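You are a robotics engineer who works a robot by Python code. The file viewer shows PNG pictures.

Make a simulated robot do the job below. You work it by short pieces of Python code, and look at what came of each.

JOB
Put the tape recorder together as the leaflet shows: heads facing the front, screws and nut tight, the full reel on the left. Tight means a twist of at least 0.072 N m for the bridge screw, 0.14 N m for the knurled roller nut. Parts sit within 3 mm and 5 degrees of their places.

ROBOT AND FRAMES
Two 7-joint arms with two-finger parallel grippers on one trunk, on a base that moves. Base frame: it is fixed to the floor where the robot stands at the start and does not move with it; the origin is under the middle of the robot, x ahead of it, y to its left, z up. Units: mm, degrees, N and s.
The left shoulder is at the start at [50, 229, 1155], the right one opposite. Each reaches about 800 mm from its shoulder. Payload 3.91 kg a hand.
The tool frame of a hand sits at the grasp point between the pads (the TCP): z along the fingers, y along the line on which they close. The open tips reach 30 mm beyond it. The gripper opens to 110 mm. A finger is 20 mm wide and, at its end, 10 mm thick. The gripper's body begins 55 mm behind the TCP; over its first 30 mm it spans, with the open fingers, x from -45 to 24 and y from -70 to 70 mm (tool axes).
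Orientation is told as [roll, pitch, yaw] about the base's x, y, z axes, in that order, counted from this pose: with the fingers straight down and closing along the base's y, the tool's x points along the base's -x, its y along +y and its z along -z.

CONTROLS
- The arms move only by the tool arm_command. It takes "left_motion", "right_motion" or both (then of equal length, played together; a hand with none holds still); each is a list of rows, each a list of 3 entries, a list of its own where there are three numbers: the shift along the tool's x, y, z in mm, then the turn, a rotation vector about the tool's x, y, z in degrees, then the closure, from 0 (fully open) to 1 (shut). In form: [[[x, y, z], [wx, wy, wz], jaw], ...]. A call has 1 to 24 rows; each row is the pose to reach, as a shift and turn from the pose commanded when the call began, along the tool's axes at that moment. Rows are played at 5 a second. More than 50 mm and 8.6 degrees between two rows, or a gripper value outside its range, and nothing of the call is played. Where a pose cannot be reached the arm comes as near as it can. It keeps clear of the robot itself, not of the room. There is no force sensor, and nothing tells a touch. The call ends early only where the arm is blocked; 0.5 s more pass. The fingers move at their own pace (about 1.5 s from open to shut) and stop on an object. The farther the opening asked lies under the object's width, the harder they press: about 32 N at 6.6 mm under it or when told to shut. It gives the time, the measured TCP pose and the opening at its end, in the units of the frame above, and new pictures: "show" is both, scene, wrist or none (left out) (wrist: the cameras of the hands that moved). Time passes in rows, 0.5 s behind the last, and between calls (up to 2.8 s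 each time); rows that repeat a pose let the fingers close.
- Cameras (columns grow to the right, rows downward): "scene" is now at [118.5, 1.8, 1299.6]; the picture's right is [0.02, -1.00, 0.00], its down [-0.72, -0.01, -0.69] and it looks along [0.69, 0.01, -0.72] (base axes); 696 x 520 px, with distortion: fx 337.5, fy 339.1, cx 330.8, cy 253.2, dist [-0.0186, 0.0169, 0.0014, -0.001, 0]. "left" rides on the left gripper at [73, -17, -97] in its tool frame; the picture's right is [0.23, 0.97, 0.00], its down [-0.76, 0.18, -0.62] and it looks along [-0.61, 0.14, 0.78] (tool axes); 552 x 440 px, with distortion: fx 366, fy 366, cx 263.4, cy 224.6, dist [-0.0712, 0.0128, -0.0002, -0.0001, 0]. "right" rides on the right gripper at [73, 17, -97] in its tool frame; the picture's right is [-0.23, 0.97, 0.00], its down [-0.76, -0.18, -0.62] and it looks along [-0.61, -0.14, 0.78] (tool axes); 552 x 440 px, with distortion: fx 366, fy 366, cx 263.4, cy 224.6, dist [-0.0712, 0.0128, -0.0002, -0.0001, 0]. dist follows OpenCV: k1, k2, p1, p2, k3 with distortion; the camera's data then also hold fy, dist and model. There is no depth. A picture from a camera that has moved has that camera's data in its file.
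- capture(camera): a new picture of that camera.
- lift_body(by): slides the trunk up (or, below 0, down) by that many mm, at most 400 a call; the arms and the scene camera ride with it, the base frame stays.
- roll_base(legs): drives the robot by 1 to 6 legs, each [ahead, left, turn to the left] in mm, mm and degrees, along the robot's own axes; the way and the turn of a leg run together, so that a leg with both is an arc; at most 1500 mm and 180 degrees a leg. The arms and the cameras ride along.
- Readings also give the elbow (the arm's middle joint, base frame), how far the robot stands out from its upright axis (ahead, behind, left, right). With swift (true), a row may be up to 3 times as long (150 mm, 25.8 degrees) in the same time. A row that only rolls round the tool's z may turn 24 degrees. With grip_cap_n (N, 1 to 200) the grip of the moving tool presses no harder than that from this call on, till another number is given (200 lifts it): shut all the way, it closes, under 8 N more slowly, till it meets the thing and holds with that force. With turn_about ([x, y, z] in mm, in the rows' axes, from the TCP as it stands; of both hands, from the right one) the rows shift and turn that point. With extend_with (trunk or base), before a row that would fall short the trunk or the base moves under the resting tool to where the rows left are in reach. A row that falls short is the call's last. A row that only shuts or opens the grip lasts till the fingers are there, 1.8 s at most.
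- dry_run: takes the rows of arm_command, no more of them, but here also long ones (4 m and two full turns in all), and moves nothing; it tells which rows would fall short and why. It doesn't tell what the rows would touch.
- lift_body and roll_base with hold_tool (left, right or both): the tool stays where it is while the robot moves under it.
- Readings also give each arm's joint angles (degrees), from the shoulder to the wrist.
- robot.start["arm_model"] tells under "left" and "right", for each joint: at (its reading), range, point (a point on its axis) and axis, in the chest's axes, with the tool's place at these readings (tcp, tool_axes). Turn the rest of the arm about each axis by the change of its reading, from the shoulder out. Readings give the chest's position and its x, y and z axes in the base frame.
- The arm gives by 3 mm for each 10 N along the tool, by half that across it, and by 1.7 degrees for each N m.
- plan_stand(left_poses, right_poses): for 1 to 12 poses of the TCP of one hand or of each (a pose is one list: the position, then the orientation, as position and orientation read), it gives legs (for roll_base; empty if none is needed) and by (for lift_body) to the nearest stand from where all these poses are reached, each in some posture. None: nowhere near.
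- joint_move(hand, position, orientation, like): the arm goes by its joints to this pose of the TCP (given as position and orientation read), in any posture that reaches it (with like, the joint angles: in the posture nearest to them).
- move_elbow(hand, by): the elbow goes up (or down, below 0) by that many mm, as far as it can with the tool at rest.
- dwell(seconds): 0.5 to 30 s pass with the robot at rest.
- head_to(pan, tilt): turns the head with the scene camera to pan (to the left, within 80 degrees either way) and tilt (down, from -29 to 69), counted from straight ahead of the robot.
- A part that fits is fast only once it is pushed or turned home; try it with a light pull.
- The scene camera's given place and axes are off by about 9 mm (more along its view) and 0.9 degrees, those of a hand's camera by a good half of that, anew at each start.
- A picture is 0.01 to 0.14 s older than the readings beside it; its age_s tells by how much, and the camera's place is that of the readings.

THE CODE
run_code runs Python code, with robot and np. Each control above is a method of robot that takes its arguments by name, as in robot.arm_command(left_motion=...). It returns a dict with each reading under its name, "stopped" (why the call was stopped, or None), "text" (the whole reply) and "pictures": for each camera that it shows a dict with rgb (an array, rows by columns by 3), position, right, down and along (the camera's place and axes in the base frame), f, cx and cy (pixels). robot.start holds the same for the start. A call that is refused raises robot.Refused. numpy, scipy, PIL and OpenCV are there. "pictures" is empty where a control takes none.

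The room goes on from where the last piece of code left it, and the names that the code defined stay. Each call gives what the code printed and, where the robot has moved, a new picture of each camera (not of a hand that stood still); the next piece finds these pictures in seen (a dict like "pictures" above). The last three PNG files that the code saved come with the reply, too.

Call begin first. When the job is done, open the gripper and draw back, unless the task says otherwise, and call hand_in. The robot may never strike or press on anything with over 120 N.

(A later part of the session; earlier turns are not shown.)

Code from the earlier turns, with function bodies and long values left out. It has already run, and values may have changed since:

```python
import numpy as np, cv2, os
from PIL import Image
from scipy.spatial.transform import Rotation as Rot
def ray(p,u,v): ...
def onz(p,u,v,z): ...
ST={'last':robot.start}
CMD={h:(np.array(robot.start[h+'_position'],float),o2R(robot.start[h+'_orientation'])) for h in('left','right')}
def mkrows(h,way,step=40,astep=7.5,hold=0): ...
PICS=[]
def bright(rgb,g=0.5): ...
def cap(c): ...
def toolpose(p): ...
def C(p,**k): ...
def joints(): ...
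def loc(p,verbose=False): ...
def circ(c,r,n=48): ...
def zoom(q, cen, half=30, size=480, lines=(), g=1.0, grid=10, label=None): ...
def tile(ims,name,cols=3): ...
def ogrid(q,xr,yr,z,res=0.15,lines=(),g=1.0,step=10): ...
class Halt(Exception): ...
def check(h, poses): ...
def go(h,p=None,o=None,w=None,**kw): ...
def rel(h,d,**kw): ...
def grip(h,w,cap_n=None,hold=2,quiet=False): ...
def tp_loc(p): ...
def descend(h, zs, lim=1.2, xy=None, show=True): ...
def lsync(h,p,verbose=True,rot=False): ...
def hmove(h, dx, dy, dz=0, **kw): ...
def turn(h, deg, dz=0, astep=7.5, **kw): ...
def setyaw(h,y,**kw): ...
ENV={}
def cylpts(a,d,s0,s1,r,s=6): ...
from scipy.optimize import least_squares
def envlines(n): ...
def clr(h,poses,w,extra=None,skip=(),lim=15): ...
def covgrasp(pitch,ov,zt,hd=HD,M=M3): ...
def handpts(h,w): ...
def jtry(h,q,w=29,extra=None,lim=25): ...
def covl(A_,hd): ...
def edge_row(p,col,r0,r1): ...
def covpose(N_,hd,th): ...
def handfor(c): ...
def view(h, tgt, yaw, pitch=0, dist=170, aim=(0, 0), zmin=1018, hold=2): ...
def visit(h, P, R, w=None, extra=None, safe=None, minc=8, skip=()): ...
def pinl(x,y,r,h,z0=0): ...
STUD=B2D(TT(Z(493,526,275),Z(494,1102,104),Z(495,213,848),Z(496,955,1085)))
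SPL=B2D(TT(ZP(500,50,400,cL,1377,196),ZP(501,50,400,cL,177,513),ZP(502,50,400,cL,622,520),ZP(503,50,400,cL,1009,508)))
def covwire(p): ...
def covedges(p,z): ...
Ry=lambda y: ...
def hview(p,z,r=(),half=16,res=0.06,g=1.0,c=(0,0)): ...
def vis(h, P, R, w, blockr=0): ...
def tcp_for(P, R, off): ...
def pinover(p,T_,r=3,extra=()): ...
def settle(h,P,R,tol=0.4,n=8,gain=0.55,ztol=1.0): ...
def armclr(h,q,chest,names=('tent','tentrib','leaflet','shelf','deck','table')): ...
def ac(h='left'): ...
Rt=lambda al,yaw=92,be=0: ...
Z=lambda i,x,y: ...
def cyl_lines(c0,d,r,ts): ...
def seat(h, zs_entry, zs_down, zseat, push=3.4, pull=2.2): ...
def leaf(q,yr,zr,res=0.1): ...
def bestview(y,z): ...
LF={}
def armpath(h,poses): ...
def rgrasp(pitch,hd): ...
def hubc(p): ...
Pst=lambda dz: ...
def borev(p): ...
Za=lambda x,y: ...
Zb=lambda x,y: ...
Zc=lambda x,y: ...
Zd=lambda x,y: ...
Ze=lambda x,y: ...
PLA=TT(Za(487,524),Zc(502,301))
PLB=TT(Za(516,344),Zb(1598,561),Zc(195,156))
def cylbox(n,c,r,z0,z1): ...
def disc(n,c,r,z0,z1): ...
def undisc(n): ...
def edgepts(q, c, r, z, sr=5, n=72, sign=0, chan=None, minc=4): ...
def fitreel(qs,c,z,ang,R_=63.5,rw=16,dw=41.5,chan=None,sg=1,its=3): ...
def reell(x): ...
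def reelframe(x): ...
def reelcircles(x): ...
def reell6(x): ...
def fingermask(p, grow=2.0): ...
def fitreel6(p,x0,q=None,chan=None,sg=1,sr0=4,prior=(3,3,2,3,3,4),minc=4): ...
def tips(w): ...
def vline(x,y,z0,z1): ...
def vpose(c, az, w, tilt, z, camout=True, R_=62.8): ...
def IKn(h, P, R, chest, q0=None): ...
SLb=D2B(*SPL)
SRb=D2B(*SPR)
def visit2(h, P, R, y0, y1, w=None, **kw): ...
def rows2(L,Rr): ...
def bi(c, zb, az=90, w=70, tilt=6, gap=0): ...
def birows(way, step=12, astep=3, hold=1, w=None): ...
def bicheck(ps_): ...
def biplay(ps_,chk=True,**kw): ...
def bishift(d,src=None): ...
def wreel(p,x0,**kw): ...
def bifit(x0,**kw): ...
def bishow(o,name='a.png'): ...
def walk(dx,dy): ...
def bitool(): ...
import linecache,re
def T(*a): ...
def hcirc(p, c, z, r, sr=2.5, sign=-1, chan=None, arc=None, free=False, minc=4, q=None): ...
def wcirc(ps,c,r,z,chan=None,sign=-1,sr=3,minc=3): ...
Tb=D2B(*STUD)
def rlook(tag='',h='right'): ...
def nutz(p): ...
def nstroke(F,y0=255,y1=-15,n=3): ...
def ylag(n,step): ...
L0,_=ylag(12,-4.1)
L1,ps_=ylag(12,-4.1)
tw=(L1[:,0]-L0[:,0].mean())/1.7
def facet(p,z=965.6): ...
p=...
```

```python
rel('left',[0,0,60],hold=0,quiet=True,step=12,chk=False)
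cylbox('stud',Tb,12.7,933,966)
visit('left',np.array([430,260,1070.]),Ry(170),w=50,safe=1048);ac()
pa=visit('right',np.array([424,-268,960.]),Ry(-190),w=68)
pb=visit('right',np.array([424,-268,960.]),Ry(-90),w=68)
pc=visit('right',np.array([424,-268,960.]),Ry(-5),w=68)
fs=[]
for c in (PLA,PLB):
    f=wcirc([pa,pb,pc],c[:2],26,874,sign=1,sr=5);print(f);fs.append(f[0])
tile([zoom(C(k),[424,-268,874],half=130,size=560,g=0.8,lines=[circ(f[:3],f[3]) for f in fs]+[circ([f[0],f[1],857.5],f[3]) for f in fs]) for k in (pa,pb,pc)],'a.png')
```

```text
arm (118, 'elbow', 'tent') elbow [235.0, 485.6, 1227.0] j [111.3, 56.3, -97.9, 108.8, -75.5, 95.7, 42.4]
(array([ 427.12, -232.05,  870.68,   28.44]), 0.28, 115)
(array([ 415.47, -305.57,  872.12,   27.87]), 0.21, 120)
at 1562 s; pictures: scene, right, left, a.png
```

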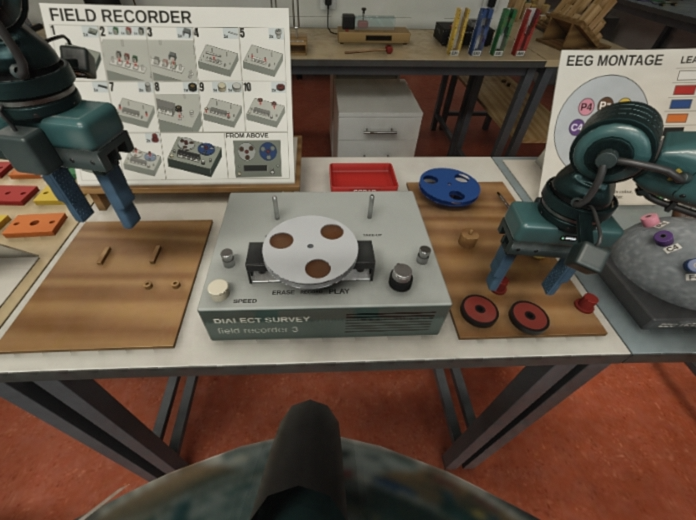

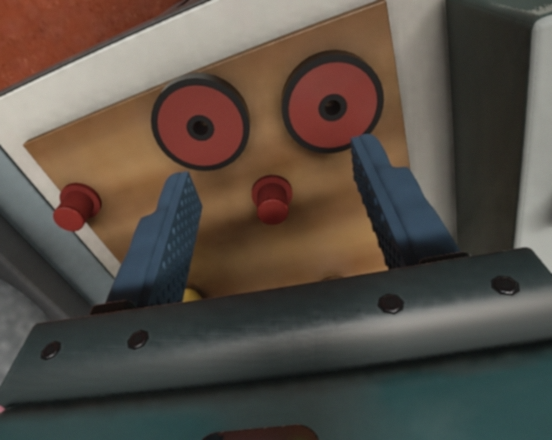

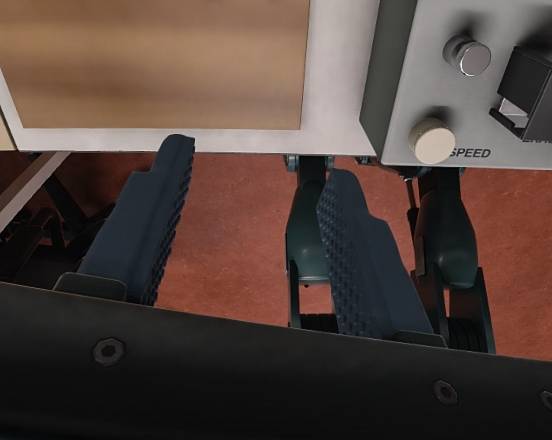

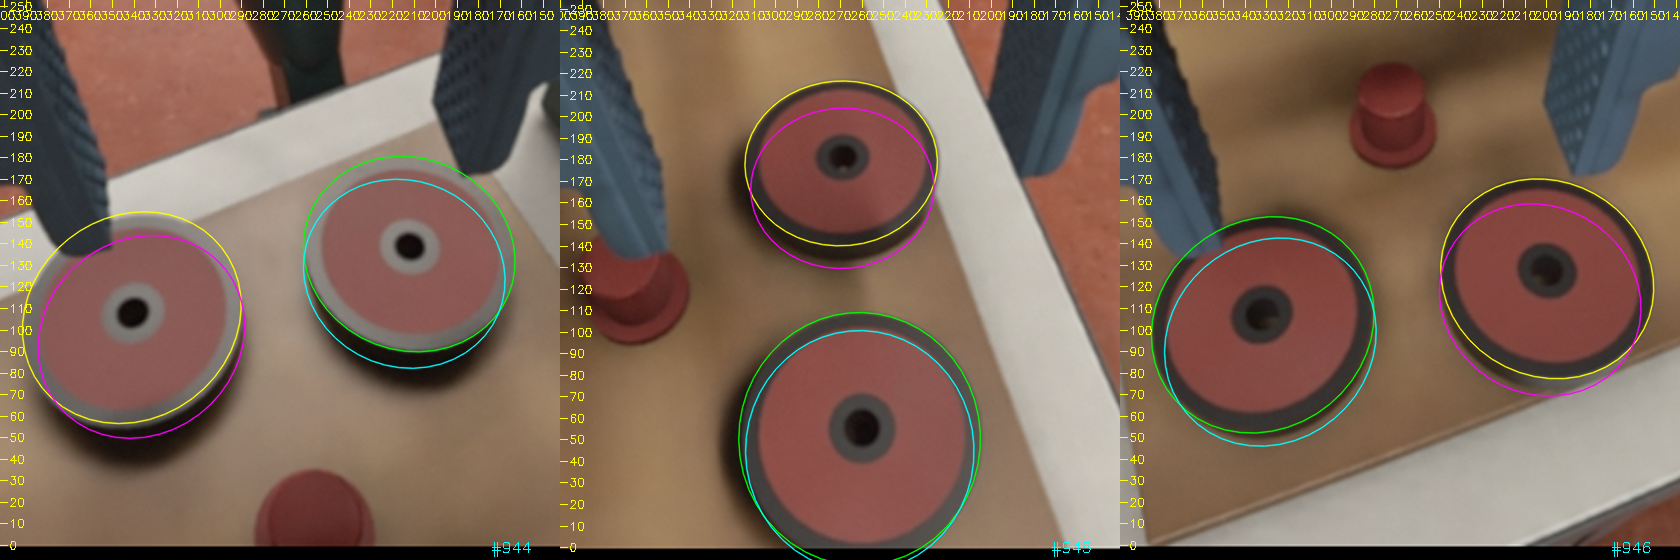

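```python
def wring(ps,c,r,z,chan=(1,-1,0),sign=-1,sr=3,minc=4):
    x=np.array([c[0],c[1],z,r],float)
    for it in range(3):
        O=[];D_=[]
        for p in ps:
            q=loc(p) if p.get('nw') else C(p);m=fingermask(p,1)
            for a in edgepts(q,x[:2],x[3],x[2],sr=sr if it==0 else 1.6,sign=sign,chan=chan,minc=minc):
                if m[int(a[1]),int(a[0])]: continue
                o_,d_=ray(q,*a);O.append(o_);D_.append(d_)
        O=np.array(O);D_=np.array(D_)
        s=least_squares(lambda x_:np.linalg.norm((O+D_*((x_[2]-O[:,2])/D_[:,2])[:,None])[:,:2]-x_[:2],axis=1)-x_[3],x,loss='cauchy',f_scale=0.4);x=s.x
    return np.round(x,2),round(float(np.median(np.abs(s.fun))),2),len(O)
PA=wring([pa,pb,pc],fs[0],24,872);PB=wring([pa,pb,pc],fs[1],24,872);print(PA,PB);PA=PA[0];PB=PB[0]
undisc('plA');undisc('plB');disc('plA',PA,28.2,857,873);disc('plB',PB,28.2,857,873)
for nm,c in (('plA',PA),('plB',PB)):
    print(nm,[(y,clr('right',[(np.r_[c[:2],890],Ry(y),0)],68,skip=[nm+str(i) for i in range(6)]+['matR','table'])) for y in (0,-30,-60,-90,-120,-150,-180)])
ch=np.array(ST['last']['chest position'])
for S in (SLb,SRb):
    for y in (30,0,-30,-60,-90,-180):
        P=S+[0,0,40];print(y,np.round(IKn('right',P,Ry(y),ch)[0]),vis('right',P,Ry(y),56,28),vis('right',S-[0,0,14],Ry(y),56,28),clr('right',[(S-[0,0,14],Ry(y),0)],66,skip=['deck','spL','spR']))
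```

```text
(array([ 427.24, -231.98,  871.5 ,   24.11]), 0.29, 200) (array([ 415.67, -305.75,  871.95,   24.22]), 0.21, 207)
plA [(0, (1.1, ('finger', 'plB3'))), (-30, (2.0, ('finger', 'plB3'))), (-60, (15, None)), (-90, (13.6, ('cam', 'pinR'))), (-120, (5.9, ('finger', 'ret1'))), (-150, (6.1, ('finger', 'ret1'))), (-180, (1.1, ('finger', 'plB3')))]
plB [(0, (1.1, ('finger', 'plA3'))), (-30, (2.0, ('finger', 'plA3'))), (-60, (4.2, ('finger', 'ret1'))), (-90, (4.0, ('finger', 'ret1'))), (-120, (15, None)), (-150, (10.6, ('finger', 'plA1'))), (-180, (1.1, ('finger', 'plA3')))]
30 [  98.  -15.  -95.   34.  -80.   92. -162.] ['SUPPLY3'] ['SUPPLY3'] (15, None)
0 [  98.  -15.  -95.   34.  -80.   92. -132.] ['SUPPLY3'] ['SUPPLY3'] (15, None)
-30 [  98.  -15.  -95.   34.  -80.   92. -102.] ['SUPPLY3', 'TAKEUP3'] ['SUPPLY3', 'TAKEUP2'] (15, None)
-60 [ 98. -15. -95.  34. -80.  92. -72.] ['SUPPLY3'] ['SUPPLY2'] (15, None)
-90 [ 98. -15. -95.  34. -80.  92. -42.] ['SUPPLY2', 'TAKEUP2'] [] (15, None)
-180 [ 98. -15. -95.  34. -80.  92.  48.] [] [] (15, None)
30 [  98.   15.  -95.   65.  -81.   91. -161.] ['TAKEUP3'] ['TAKEUP3'] (15, None)
0 [  98.   15.  -95.   65.  -81.   91. -131.] ['TAKEUP3'] ['TAKEUP3'] (15, None)
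-30 [  98.   15.  -95.   65.  -81.   91. -101.] ['TAKEUP3'] ['TAKEUP3'] (15, None)
-60 [ 98.  15. -95.  65. -81.  91. -71.] ['TAKEUP3'] ['TAKEUP2'] (15, None)
-90 [ 98.  15. -95.  65. -81.  91. -41.] ['TAKEUP2'] [] (15, None)
-180 [ 98.  15. -95.  65. -81.  91.  49.] ['SUPPLY3'] ['SUPPLY3'] (15, None)
at 1562 s; pictures: none, as the robot has not moved
```

```python
def pickdisc(c,ztop,yaw,w,zt,r,F,skip,chan=(1,-1,0),hover=45,lift=1035,sign=-1,arc=None):
    k=visit('right',np.r_[c[:2],zt+hover],Ry(yaw),w=w,skip=skip)
    for i in range(6):
        a=toolpose(k)[0];f=hcirc(k,[0,0],ztop-a[2],r,sr=3.5,chan=chan,free=True,sign=sign,arc=arc);print(np.round(a,1),f)
        if f[1]>0.3 or np.hypot(*f[0][:2])>5: raise Halt('poor fit')
        if i>1 and np.hypot(*f[0][:2])<0.6 and abs(a[2]-zt)<0.9: break
        g=1 if i==0 else 0.65;dz=(zt+16-a[2]) if i==0 else (zt-a[2])*(1 if i==1 else 0.5)
        hmove('right',g*f[0][0],g*f[0][1],dz,hold=1,quiet=True,step=8);k=cap('right')
    z0=ztop-a[2];r0=f[0][2]
    grip('right',0,F,hold=3);k=cap('right');print(z0,hcirc(k,[0,0],z0,r,chan=chan,free=True,sign=sign,arc=arc))
    rel('right',[0,0,8],hold=1,quiet=True,step=4)
    go('right',np.r_[CMD['right'][0][:2],lift],hold=1,quiet=True);k2=cap('right');f=hcirc(k2,[0,0],z0,r,chan=chan,free=True,sign=sign,arc=arc);print(f,k2['open'])
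    tile([hview(p,z0,r=(r,),half=r+10,res=(r+10)/270,c=f[0][:2]) for p in (k,k2)],'a.png');return z0,f[0]
z0,fA=pickdisc(PA,871.7,-62,68,890,24.1,25,['plA%d'%i for i in range(6)]);undisc('plA')
print(check('right',mkrows('right',[(SLb+[0,0,56],Ry(-30),None),(SLb-[0,0,20],Ry(-30),None)])))
```

```text
[ 427.  -230.5  933.7] (array([ 1.57, -1.47, 24.26]), 0.06, 90)
[ 427.4 -233.6  905.8] (array([-1.33,  0.29, 24.16]), 0.05, 90)
[ 426.9 -232.7  890.7] (array([ 0.31, -0.09, 24.29]), 0.08, 90)
right pos [ 427.  -232.9  890.7] ori [  0.2   0.2 -62.1] open 54.7 err [ 0.56  0.3  -0.74] t 1568.1 stopped None
-18.998599793820404 (array([ 0.31, -0.25, 24.3 ]), 0.09, 82)
(array([ 0.3 , -0.22, 24.29]), 0.09, 82) 54.7
(True, 'every row is in reach')
at 1570 s; pictures: scene, right, a.png
```

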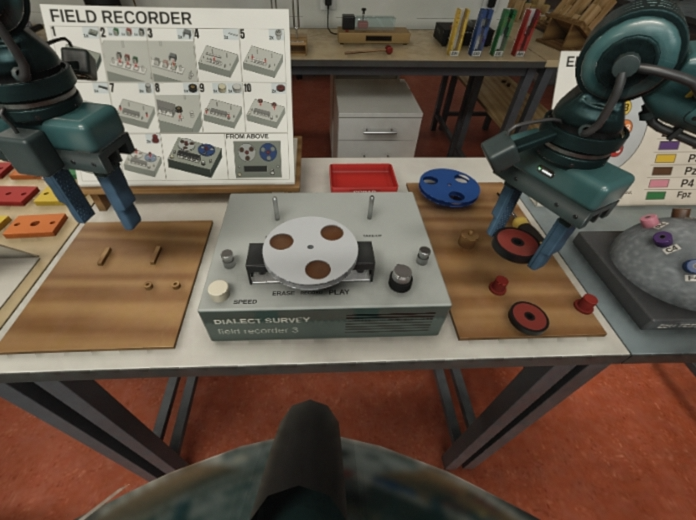

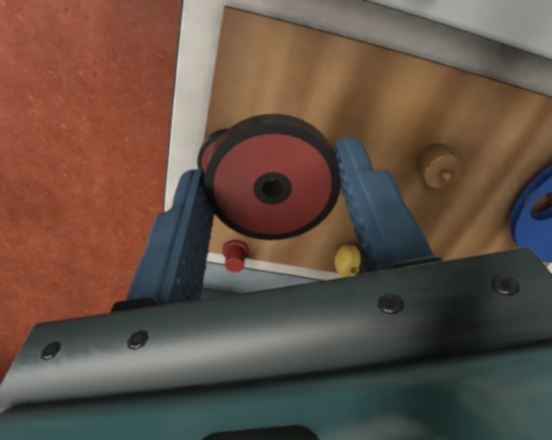

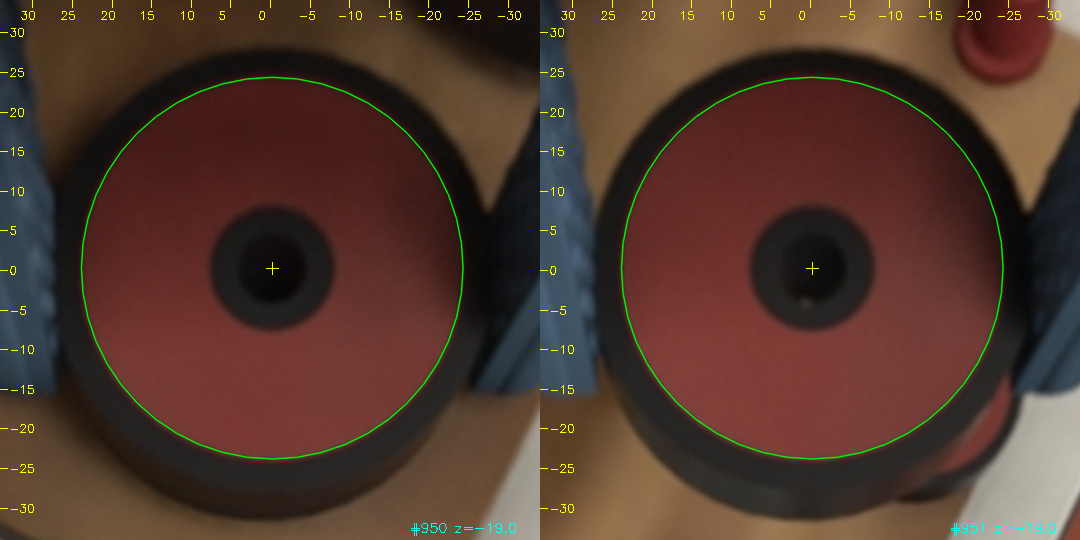

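```python
plat={'plat':cylpts([0,0,0],[0,0,1],19,33,28,4)}
k=visit('right',SLb+[0,0,110],Ry(-30),extra=plat,safe=1035);lsync('right',k);k0=k
offp=[0.1,-0.25];Pt=tcp_for(SLb,Ry(-30),offp)
go('right',np.r_[Pt[:2],1017],Ry(-30),hold=1,quiet=True,step=20);k=settle('right',np.r_[Pt[:2],1017],Ry(-30),tol=0.45);joints()
tile([pinover(k0,SPL,3.5),pinover(k,SPL,3.5)],'a.png',2)
```

```text
loc tool [ 565.51   88.46 1090.57] [  0.24  -0.14 -30.08] words 3 err [ 0.82 -0.5   1.18] [ 0.14 -0.24 -0.08]
settle 1 err [ 0.01  0.22 -0.34] words 5
left [112.3, 56.1, -99.0, 108.8, -75.2, 95.4, 42.2] elbow [234.8, 487.2, 1226.7]
right [93.5, -14.1, -84.5, 35.0, -92.0, 95.2, -100.6] elbow [352.0, -124.1, 1179.8]
chest [8.1, 9.4, 1158.4]
at 1574 s; pictures: scene, right, a.png
```

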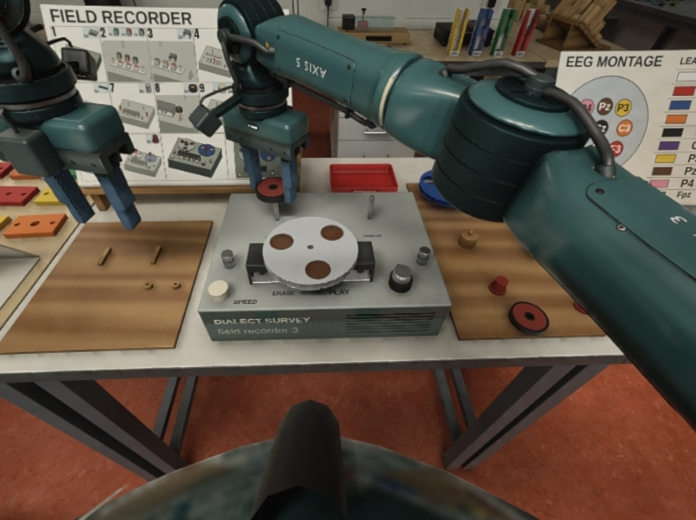

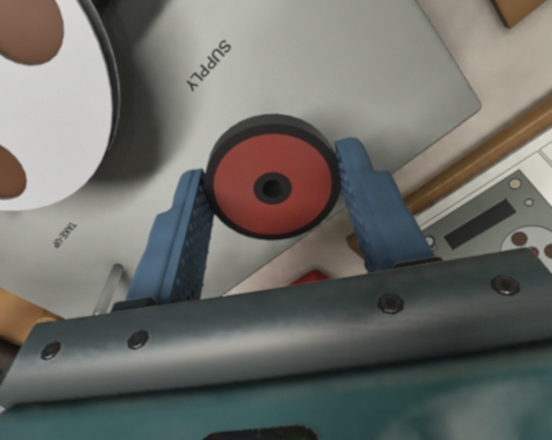

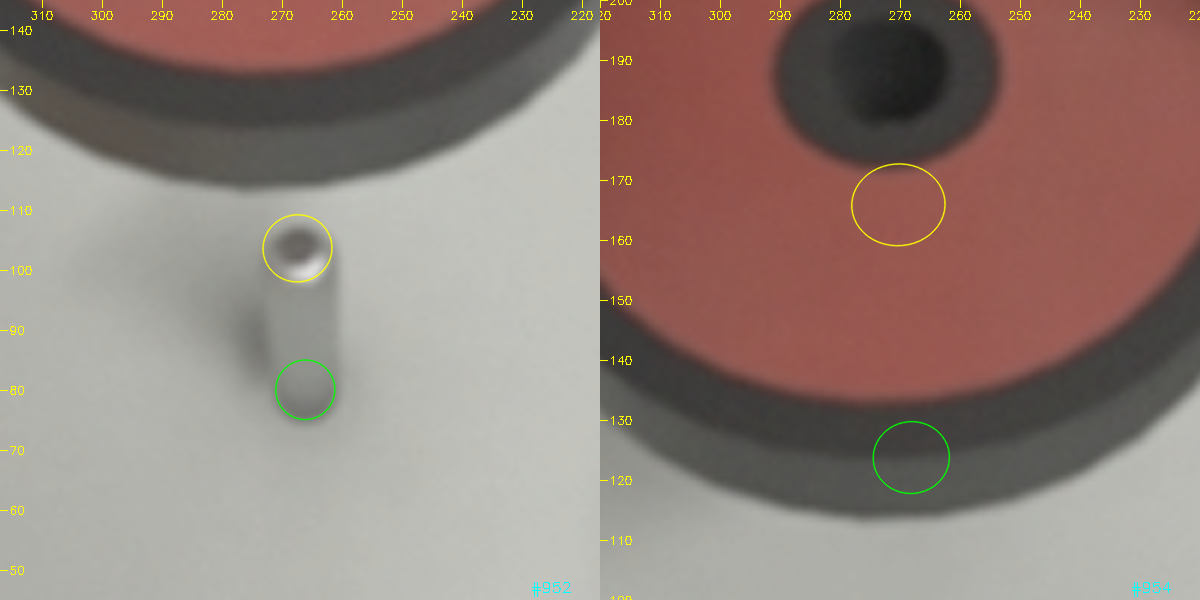

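```python
ps_=seat('right',[1013.5,1011.5,1009.5,1007.5],[1003,998,992,985,978,972,969,967.5,966,965,964,963,962,961,960],966,push=3.8,pull=2.4)
k=ps_[-1];print(hcirc(k,[0,0],-18.6,24.2,chan=(1,-1,0),free=True))
tile([zoom(loc(k),SLb-[0,0,25],half=100,size=700,g=0.8,lines=[circ(SLb,3.5),circ(np.r_[SLb[:2],933],28),circ(np.r_[SLb[:2],947.2],28)])],'a.png')
```

```text
z cmd 1013.5 at [ 564.78   89.79 1014.  ] err [0.05 0.56 0.5 ] ori [  0.13  -0.13 -30.17] w 5 open 54.7
 z cmd 1011.5 at [ 564.68   89.84 1011.6 ] err [-0.05  0.61  0.1 ] ori [  0.14  -0.16 -30.15] w 5 open 54.7
 z cmd 1009.5 at [ 564.66   89.73 1009.43] err [-0.07  0.5  -0.07] ori [  0.08  -0.16 -30.18] w 5 open 54.7
 z cmd 1007.5 at [ 564.63   89.59 1007.22] err [-0.11  0.36 -0.28] ori [  0.06  -0.16 -30.16] w 5 open 54.7
 z cmd 1003.0 at [ 564.58   89.53 1003.07] err [-0.15  0.3   0.07] ori [  0.15  -0.13 -30.16] w 5 open 54.7
 z cmd 998.0 at [564.53  89.54 997.49] err [-0.2   0.31 -0.51] ori [  0.2   -0.13 -30.17] w 5 open 54.7
 z cmd 992.0 at [564.71  89.56 991.58] err [-0.03  0.33 -0.42] ori [ -0.01  -0.16 -30.23] w 5 open 54.7
 z cmd 985.0 at [564.47  89.48 984.76] err [-0.26  0.25 -0.24] ori [  0.18  -0.26 -30.15] w 5 open 54.7
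 z cmd 978.0 at [564.57  89.42 977.5 ] err [-0.17  0.19 -0.5 ] ori [  0.13  -0.27 -30.19] w 5 open 54.7
 z cmd 972.0 at [564.67  89.44 971.98] err [-0.07  0.21 -0.02] ori [  0.09  -0.18 -30.19] w 5 open 54.7
 z cmd 969.0 at [564.3   89.43 969.37] err [-0.44  0.2   0.37] ori [  0.12  -0.29 -30.23] w 5 open 54.7
 z cmd 967.5 at [564.32  89.44 968.44] err [-0.41  0.21  0.94] ori [  0.18  -0.22 -30.18] w 5 open 54.7
 z cmd 966.0 at [564.55  89.52 967.29] err [-0.18  0.29  1.29] ori [  0.08  -0.27 -30.23] w 5 open 54.7
 z cmd 965.0 at [564.48  89.41 965.8 ] err [-0.25  0.18  0.8 ] ori [  0.11  -0.31 -30.15] w 5 open 54.7
 z cmd 964.0 at [564.47  89.35 965.41] err [-0.27  0.12  1.41] ori [  0.19  -0.3  -30.17] w 5 open 54.7
 z cmd 963.0 at [564.74  89.36 965.32] err [0.   0.13 2.32] ori [  0.13  -0.05 -30.16] w 5 open 54.7
 z cmd 962.0 at [564.67  89.34 965.34] err [-0.07  0.1   3.34] ori [  0.22  -0.13 -30.2 ] w 5 open 54.7
 z cmd 961.0 at [564.75  89.33 965.22] err [0.02 0.1  4.22] ori [  0.16  -0.05 -30.2 ] w 5 open 54.7
 held up
stops at 965.22 expected 966
 z cmd 966.2 at [565.19  88.95 965.94] err [ 0.46 -0.28 -0.28] ori [  0.01  -0.03 -30.2 ] w 5 open 54.7
 z cmd 967.6 at [565.03  89.01 967.19] err [ 0.29 -0.23 -0.43] ori [  0.17  -0.18 -30.17] w 5 open 54.7
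 z cmd 965.2 at [565.08  88.94 965.51] err [ 0.35 -0.29  0.29] ori [  0.13  -0.14 -30.17] w 5 open 54.7
(array([ 0.07, -0.21, 24.22]), 0.07, 76)
at 1586 s; pictures: scene, right, a.png
```

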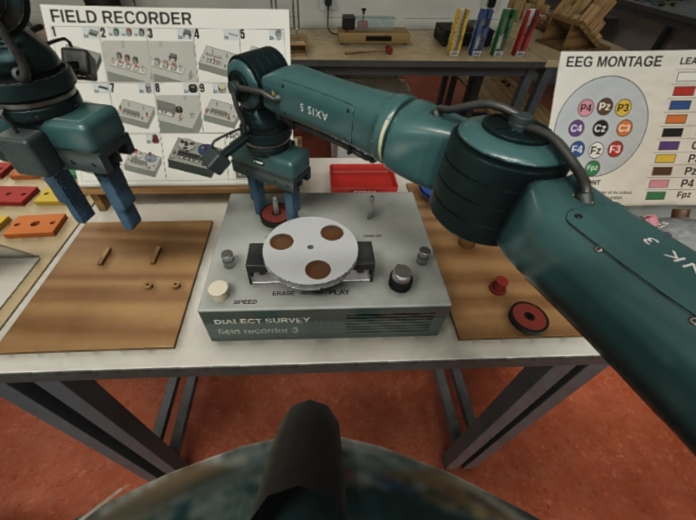

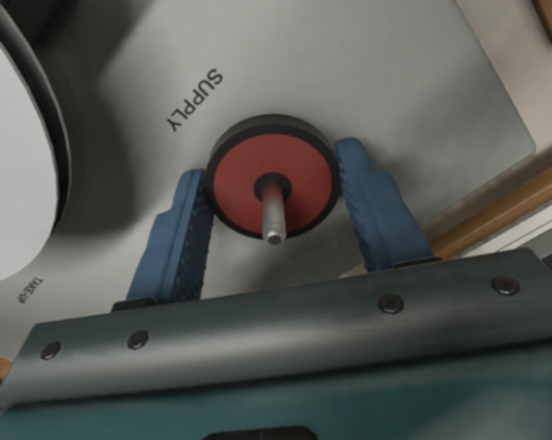

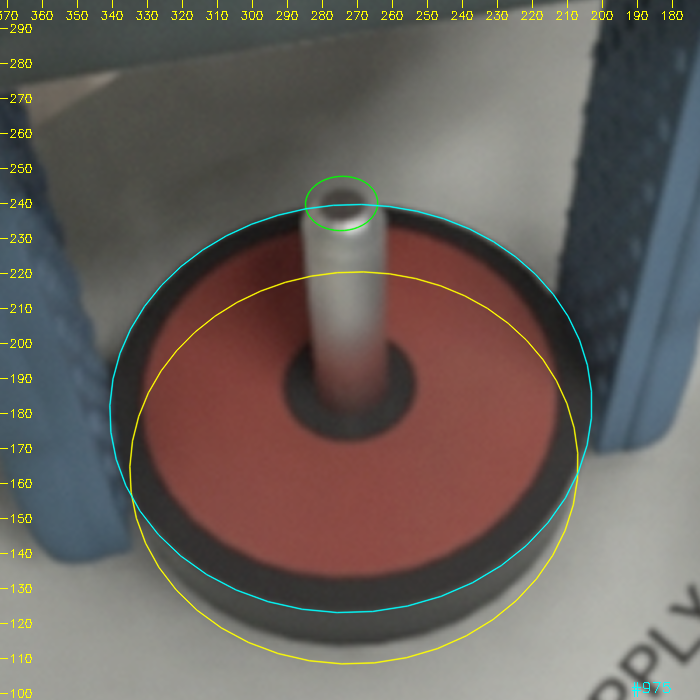

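```python
print(ENV['leaflet'])
o_,R_,lo,hi=ENV['leaflet'];cen=o_+R_@((lo+hi)/2);print(cen)
c=[]
for p in PICS:
    if p['cam']=='scene': continue
    d=cen-np.array(p['position']);n=np.linalg.norm(d)
    if d@np.array(p['along'])/n>0.8 and n<450: c.append((p['id'],p['cam'],int(n)))
print(c)
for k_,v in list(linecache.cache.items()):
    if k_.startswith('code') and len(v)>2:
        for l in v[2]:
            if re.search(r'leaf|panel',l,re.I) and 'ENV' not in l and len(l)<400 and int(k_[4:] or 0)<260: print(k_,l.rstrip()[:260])
```

```text
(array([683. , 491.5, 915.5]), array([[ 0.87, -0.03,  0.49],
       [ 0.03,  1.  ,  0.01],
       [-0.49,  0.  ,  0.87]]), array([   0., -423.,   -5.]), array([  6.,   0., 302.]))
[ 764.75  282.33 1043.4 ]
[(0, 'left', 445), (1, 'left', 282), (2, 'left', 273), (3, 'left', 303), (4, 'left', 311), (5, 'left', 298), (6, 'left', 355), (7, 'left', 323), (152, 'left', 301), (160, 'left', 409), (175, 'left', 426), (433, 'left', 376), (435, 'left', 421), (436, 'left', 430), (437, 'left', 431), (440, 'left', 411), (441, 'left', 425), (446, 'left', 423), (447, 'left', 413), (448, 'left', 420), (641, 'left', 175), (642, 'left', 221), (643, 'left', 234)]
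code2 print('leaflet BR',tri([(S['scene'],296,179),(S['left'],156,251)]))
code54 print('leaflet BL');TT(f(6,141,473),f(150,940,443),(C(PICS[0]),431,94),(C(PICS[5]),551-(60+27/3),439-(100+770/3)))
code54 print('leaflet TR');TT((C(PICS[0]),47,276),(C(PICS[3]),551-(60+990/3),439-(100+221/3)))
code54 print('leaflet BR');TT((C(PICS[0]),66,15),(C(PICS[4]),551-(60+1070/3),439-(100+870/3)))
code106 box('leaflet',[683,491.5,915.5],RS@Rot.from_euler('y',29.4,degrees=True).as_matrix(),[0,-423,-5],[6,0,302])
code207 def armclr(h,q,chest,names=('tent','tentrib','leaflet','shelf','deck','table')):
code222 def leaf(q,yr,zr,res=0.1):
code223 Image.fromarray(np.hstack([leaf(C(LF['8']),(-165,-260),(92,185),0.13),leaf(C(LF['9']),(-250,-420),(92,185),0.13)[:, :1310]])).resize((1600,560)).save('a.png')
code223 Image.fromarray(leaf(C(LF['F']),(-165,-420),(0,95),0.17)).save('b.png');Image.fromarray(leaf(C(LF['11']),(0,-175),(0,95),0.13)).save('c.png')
at 1586 s; pictures: none, as the robot has not moved
```

```python
Image.fromarray(bright(leaf(C(LF['9']),(-250,-425),(88,188),0.11),0.8)).save('a.png')
Image.fromarray(bright(leaf(C(LF['11']),(0,-175),(0,98),0.11),0.8)).save('b.png')
Image.fromarray(bright(leaf(C(LF['F']),(-165,-425),(0,98),0.15),0.8)).save('c.png')
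```

```text
at 1586 s; pictures: a.png, b.png, c.png
```

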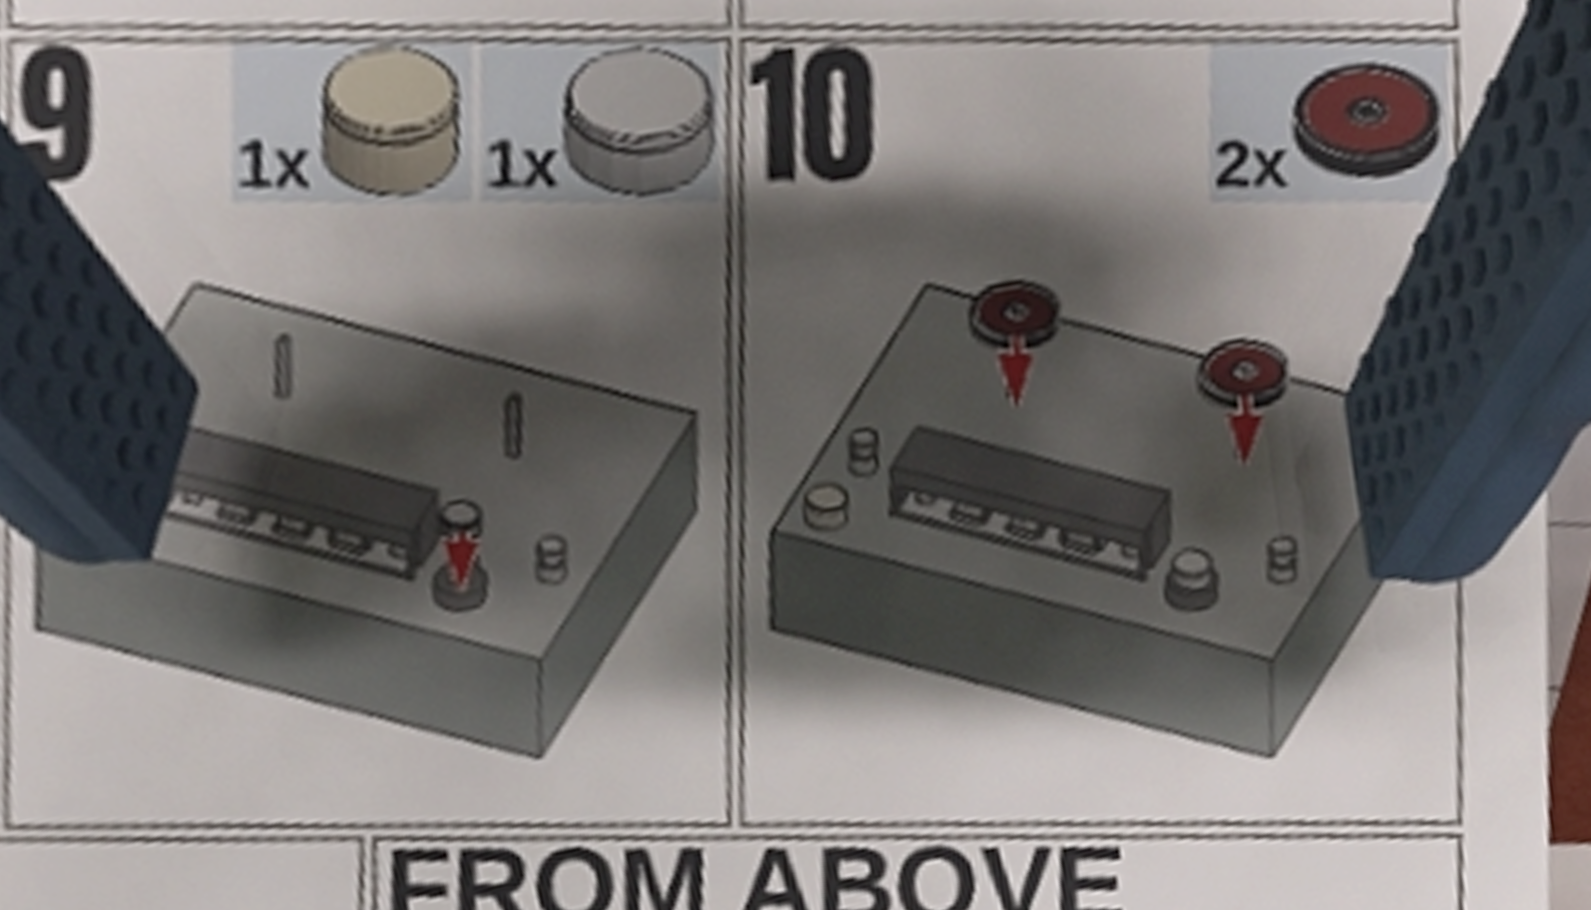

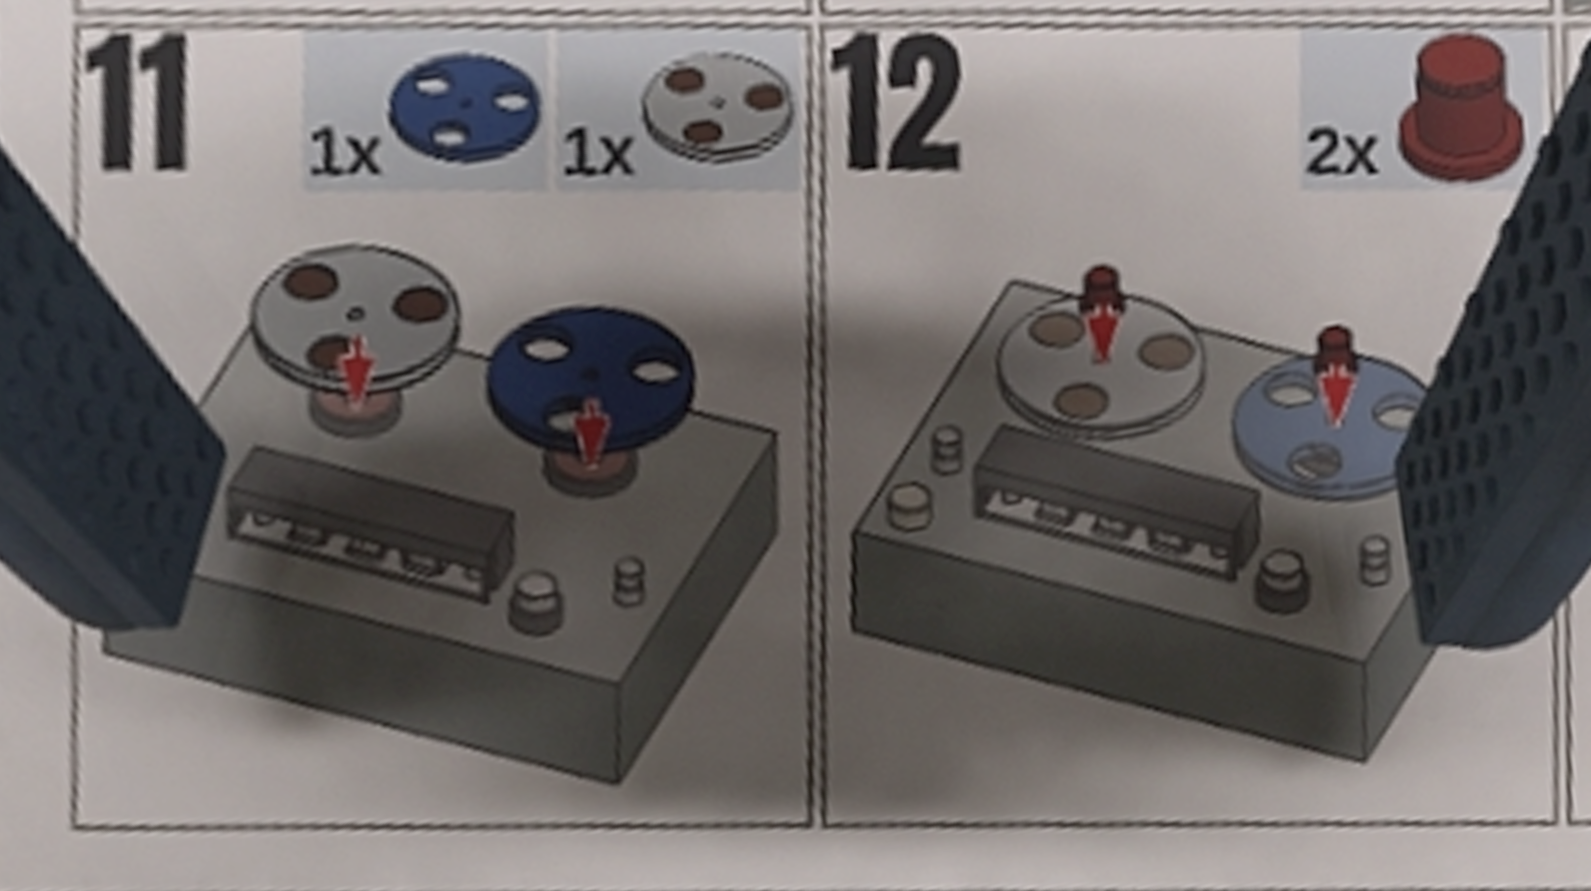

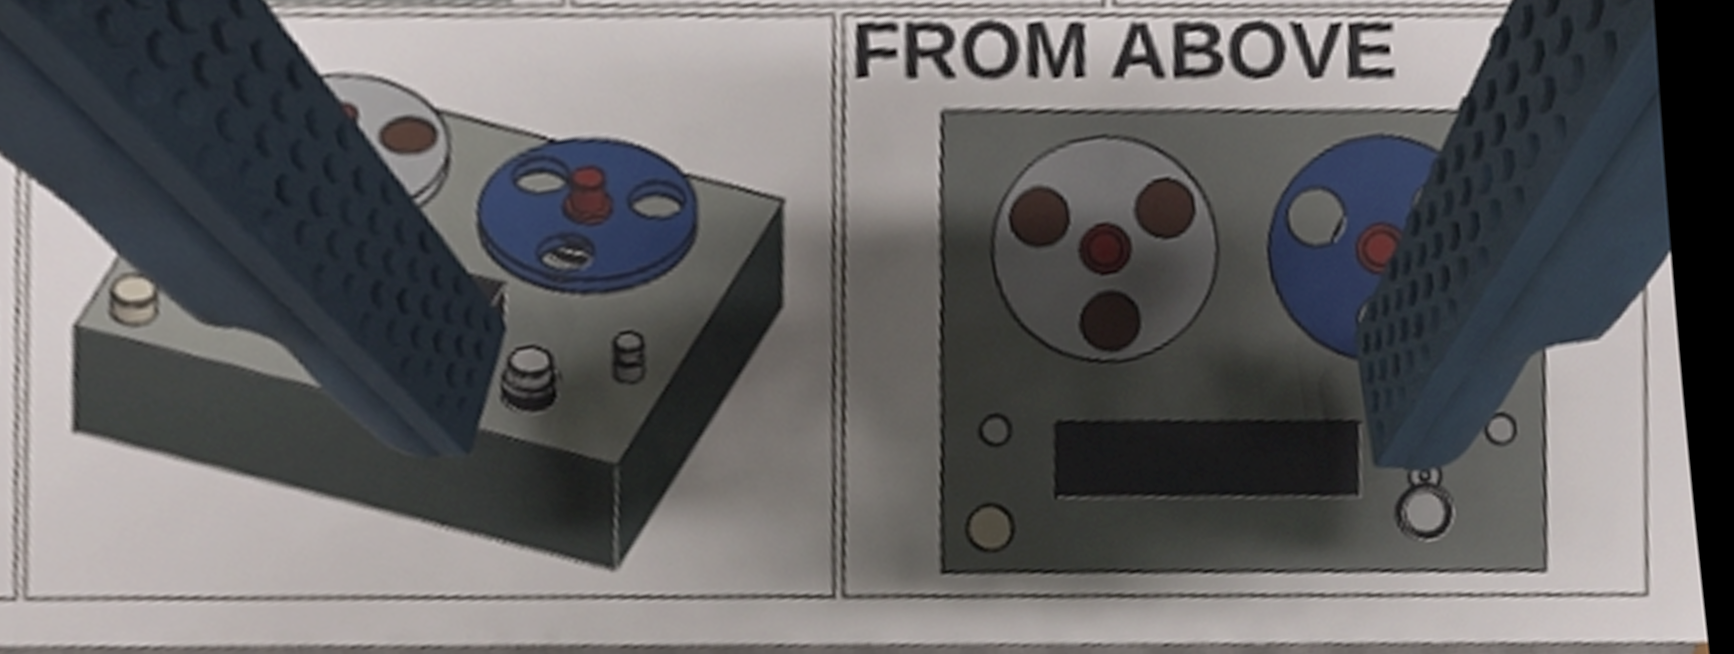

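```python
grip('right',0,200,hold=2,quiet=True)
ps_=descend('right',[963,961,959.5,958.3,957.3],lim=99)
ps_+=descend('right',[961,965,966.5,968,965.3],lim=99)
print(hcirc(ps_[-1],[0,0],-18.6,24.2,chan=(1,-1,0),free=True))
```

```text
z cmd 963.0 at [565.07  88.87 965.44] err [ 0.33 -0.37  2.44] ori [  0.24  -0.11 -30.19] w 5 open 54.6
 z cmd 961.0 at [565.01  88.89 965.63] err [ 0.28 -0.34  4.63] ori [  0.34  -0.11 -30.2 ] w 5 open 54.6
 z cmd 959.5 at [565.01  88.9  965.63] err [ 0.27 -0.33  6.13] ori [  0.34  -0.12 -30.21] w 5 open 54.6
 z cmd 958.3 at [564.98  88.89 965.58] err [ 0.25 -0.34  7.28] ori [  0.36  -0.2  -30.21] w 5 open 54.6
 z cmd 957.3 at [564.94  88.97 965.8 ] err [ 0.21 -0.26  8.5 ] ori [  0.41  -0.19 -30.2 ] w 5 open 54.6
 z cmd 961.0 at [565.01  88.92 965.56] err [ 0.27 -0.31  4.56] ori [  0.29  -0.22 -30.21] w 5 open 54.6
 z cmd 965.0 at [565.02  88.93 965.59] err [ 0.29 -0.3   0.59] ori [  0.27  -0.21 -30.19] w 5 open 54.6
 z cmd 966.5 at [565.09  88.9  965.44] err [ 0.36 -0.33 -1.06] ori [  0.15  -0.2  -30.18] w 5 open 54.6
 z cmd 968.0 at [565.03  88.94 967.34] err [ 0.29 -0.29 -0.66] ori [  0.13  -0.22 -30.19] w 5 open 54.6
 z cmd 965.3 at [565.04  88.95 965.68] err [ 0.3  -0.28  0.38] ori [  0.22  -0.19 -30.17] w 5 open 54.6
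(array([ 0.06, -0.2 , 24.18]), 0.07, 76)
at 1592 s; pictures: scene
```

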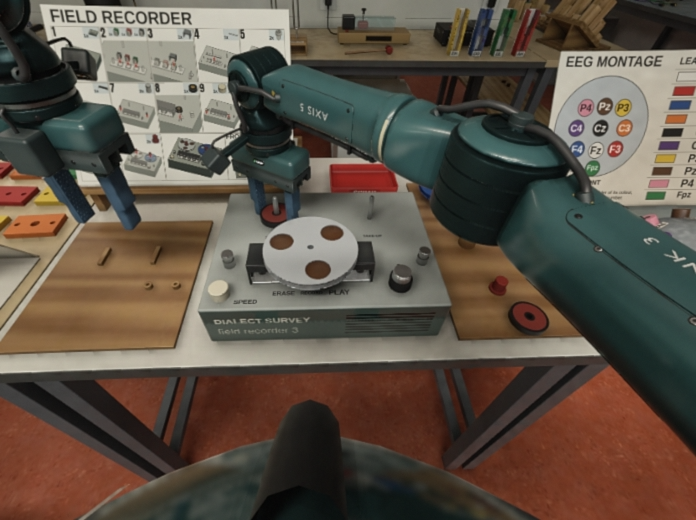

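```python
go('right',np.r_[CMD['right'][0][:2],963.3],hold=1,quiet=True,chk=False)
for d in (35,-35,-35,-35,70):
    turn('right',d,astep=4,hold=1,quiet=True);rlook()
ps_=descend('right',[965.5,966.5,967.5,968.5,969.5,970.5,972,974,972,970.5,969.5,968.5,967.5,966.5,965.5,964.5,963,965.3],lim=99)
```

```text
yaw 5 at [564.79  89.38 965.28] lag [0.06 0.15 1.98] rot [ 0.22 -0.22 -0.22] w 3 open 54.6
 yaw -30 at [564.62  89.52 965.65] lag [-0.12  0.29  2.35] rot [ 0.05 -0.32  0.14] w 5 open 54.6
 yaw -65 at [565.16  89.65 966.26] lag [0.42 0.42 2.96] rot [-0.09 -0.06  0.12] w 1 open 54.6
 yaw -100 at [564.43  90.11 965.45] lag [-0.31  0.88  2.15] rot [-0.23 -0.37 -0.13] w 0 open 54.6
 yaw -30 at [564.87  89.3  965.58] lag [0.13 0.07 2.28] rot [ 0.16 -0.22 -0.39] w 5 open 54.6
 z cmd 965.5 at [564.94  89.3  965.58] err [0.21 0.07 0.08] ori [  0.14  -0.08 -30.25] w 5 open 54.6
 z cmd 966.5 at [564.93  89.15 965.95] err [ 0.2  -0.08 -0.55] ori [ -0.01  -0.04 -30.2 ] w 5 open 54.6
 z cmd 967.5 at [564.79  89.48 966.94] err [ 0.06  0.25 -0.56] ori [ -0.07  -0.06 -30.21] w 5 open 54.6
 z cmd 968.5 at [564.73  89.48 967.85] err [-0.    0.25 -0.65] ori [  0.02  -0.04 -30.15] w 5 open 54.6
 z cmd 969.5 at [564.69  89.5  969.28] err [-0.05  0.27 -0.22] ori [  0.13  -0.06 -30.16] w 5 open 54.6
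 z cmd 970.5 at [564.69  89.41 970.13] err [-0.04  0.18 -0.37] ori [  0.1   -0.11 -30.18] w 5 open 54.6
 z cmd 972.0 at [564.8   89.37 971.31] err [ 0.07  0.14 -0.69] ori [  0.06  -0.05 -30.19] w 5 open 54.6
 z cmd 974.0 at [564.72  89.48 974.03] err [-0.01  0.25  0.03] ori [ -0.    -0.08 -30.15] w 5 open 54.6
 z cmd 972.0 at [564.74  89.45 972.01] err [0.   0.22 0.01] ori [  0.02  -0.05 -30.17] w 5 open 54.6
 z cmd 970.5 at [564.71  89.45 969.78] err [-0.03  0.22 -0.72] ori [  0.05  -0.05 -30.18] w 5 open 54.6
 z cmd 969.5 at [564.68  89.38 968.39] err [-0.06  0.15 -1.11] ori [  0.01  -0.11 -30.18] w 5 open 54.6
 z cmd 968.5 at [564.75  89.51 968.51] err [0.02 0.28 0.01] ori [ -0.04  -0.05 -30.22] w 5 open 54.6
 z cmd 967.5 at [564.72  89.47 967.51] err [-0.01  0.24  0.01] ori [  0.01  -0.07 -30.16] w 5 open 54.6
 z cmd 966.5 at [564.74  89.43 966.29] err [ 0.    0.2  -0.21] ori [  0.02  -0.08 -30.18] w 5 open 54.6
 z cmd 965.5 at [564.67  89.46 965.67] err [-0.06  0.23  0.17] ori [  0.09  -0.05 -30.18] w 5 open 54.6
 z cmd 964.5 at [564.65  89.42 965.52] err [-0.08  0.19  1.02] ori [  0.12  -0.12 -30.18] w 5 open 54.6
 z cmd 963.0 at [564.59  89.47 965.65] err [-0.14  0.24  2.65] ori [  0.23  -0.12 -30.15] w 5 open 54.6
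 z cmd 965.3 at [564.63  89.61 965.96] err [-0.11  0.38  0.66] ori [  0.15  -0.06 -30.18] w 5 open 54.6
at 1608 s; pictures: scene
```

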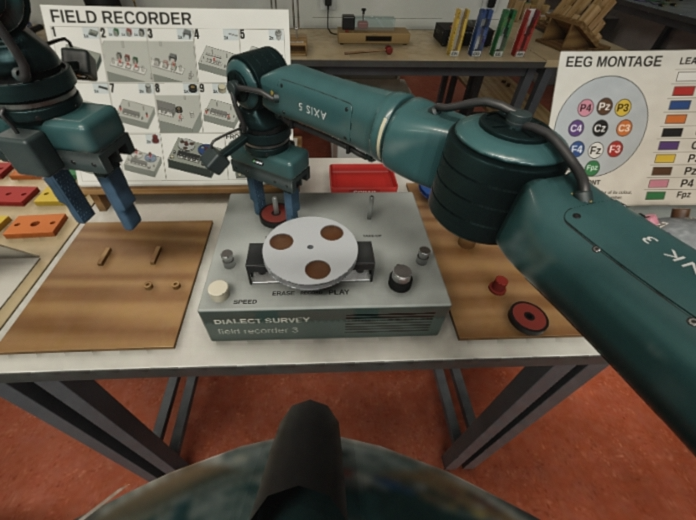

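```python
grip('right',68,hold=2,quiet=True)
go('right',np.r_[CMD['right'][0][:2],1035],hold=0,quiet=True,step=20)
disc('pL',SLb,28.2,933,947.2)
visit('right',np.r_[PB[:2],1035],Ry(-75),w=68)
z0,fB=pickdisc(PB,871.7,-135,68,890,24.2,25,['plB%d'%i for i in range(6)]);undisc('plB')
```

```text
[ 413.8 -303.3  934.6] (array([ 0.15,  3.09, 24.16]), 0.06, 90)
[ 418.3 -306.7  905.7] (array([ 0.66, -2.32, 24.1 ]), 0.07, 90)
[ 415.1 -305.8  890. ] (array([-0.79,  0.65, 24.04]), 0.06, 90)
[ 415.5 -306.1  890.3] (array([ 0.13, -0.14, 24.11]), 0.07, 90)
right pos [ 416.1 -306.4  890.9] ori [  -0.3    0.  -135.3] open 54.8 err [-0.94  0.81  0.19] t 1619.2 stopped None
-18.64108867168966 (array([ 0.22, -0.15, 24.1 ]), 0.09, 81)
(array([ 0.21, -0.18, 24.11]), 0.02, 82) 54.8
at 1621 s; pictures: scene, right, a.png
```

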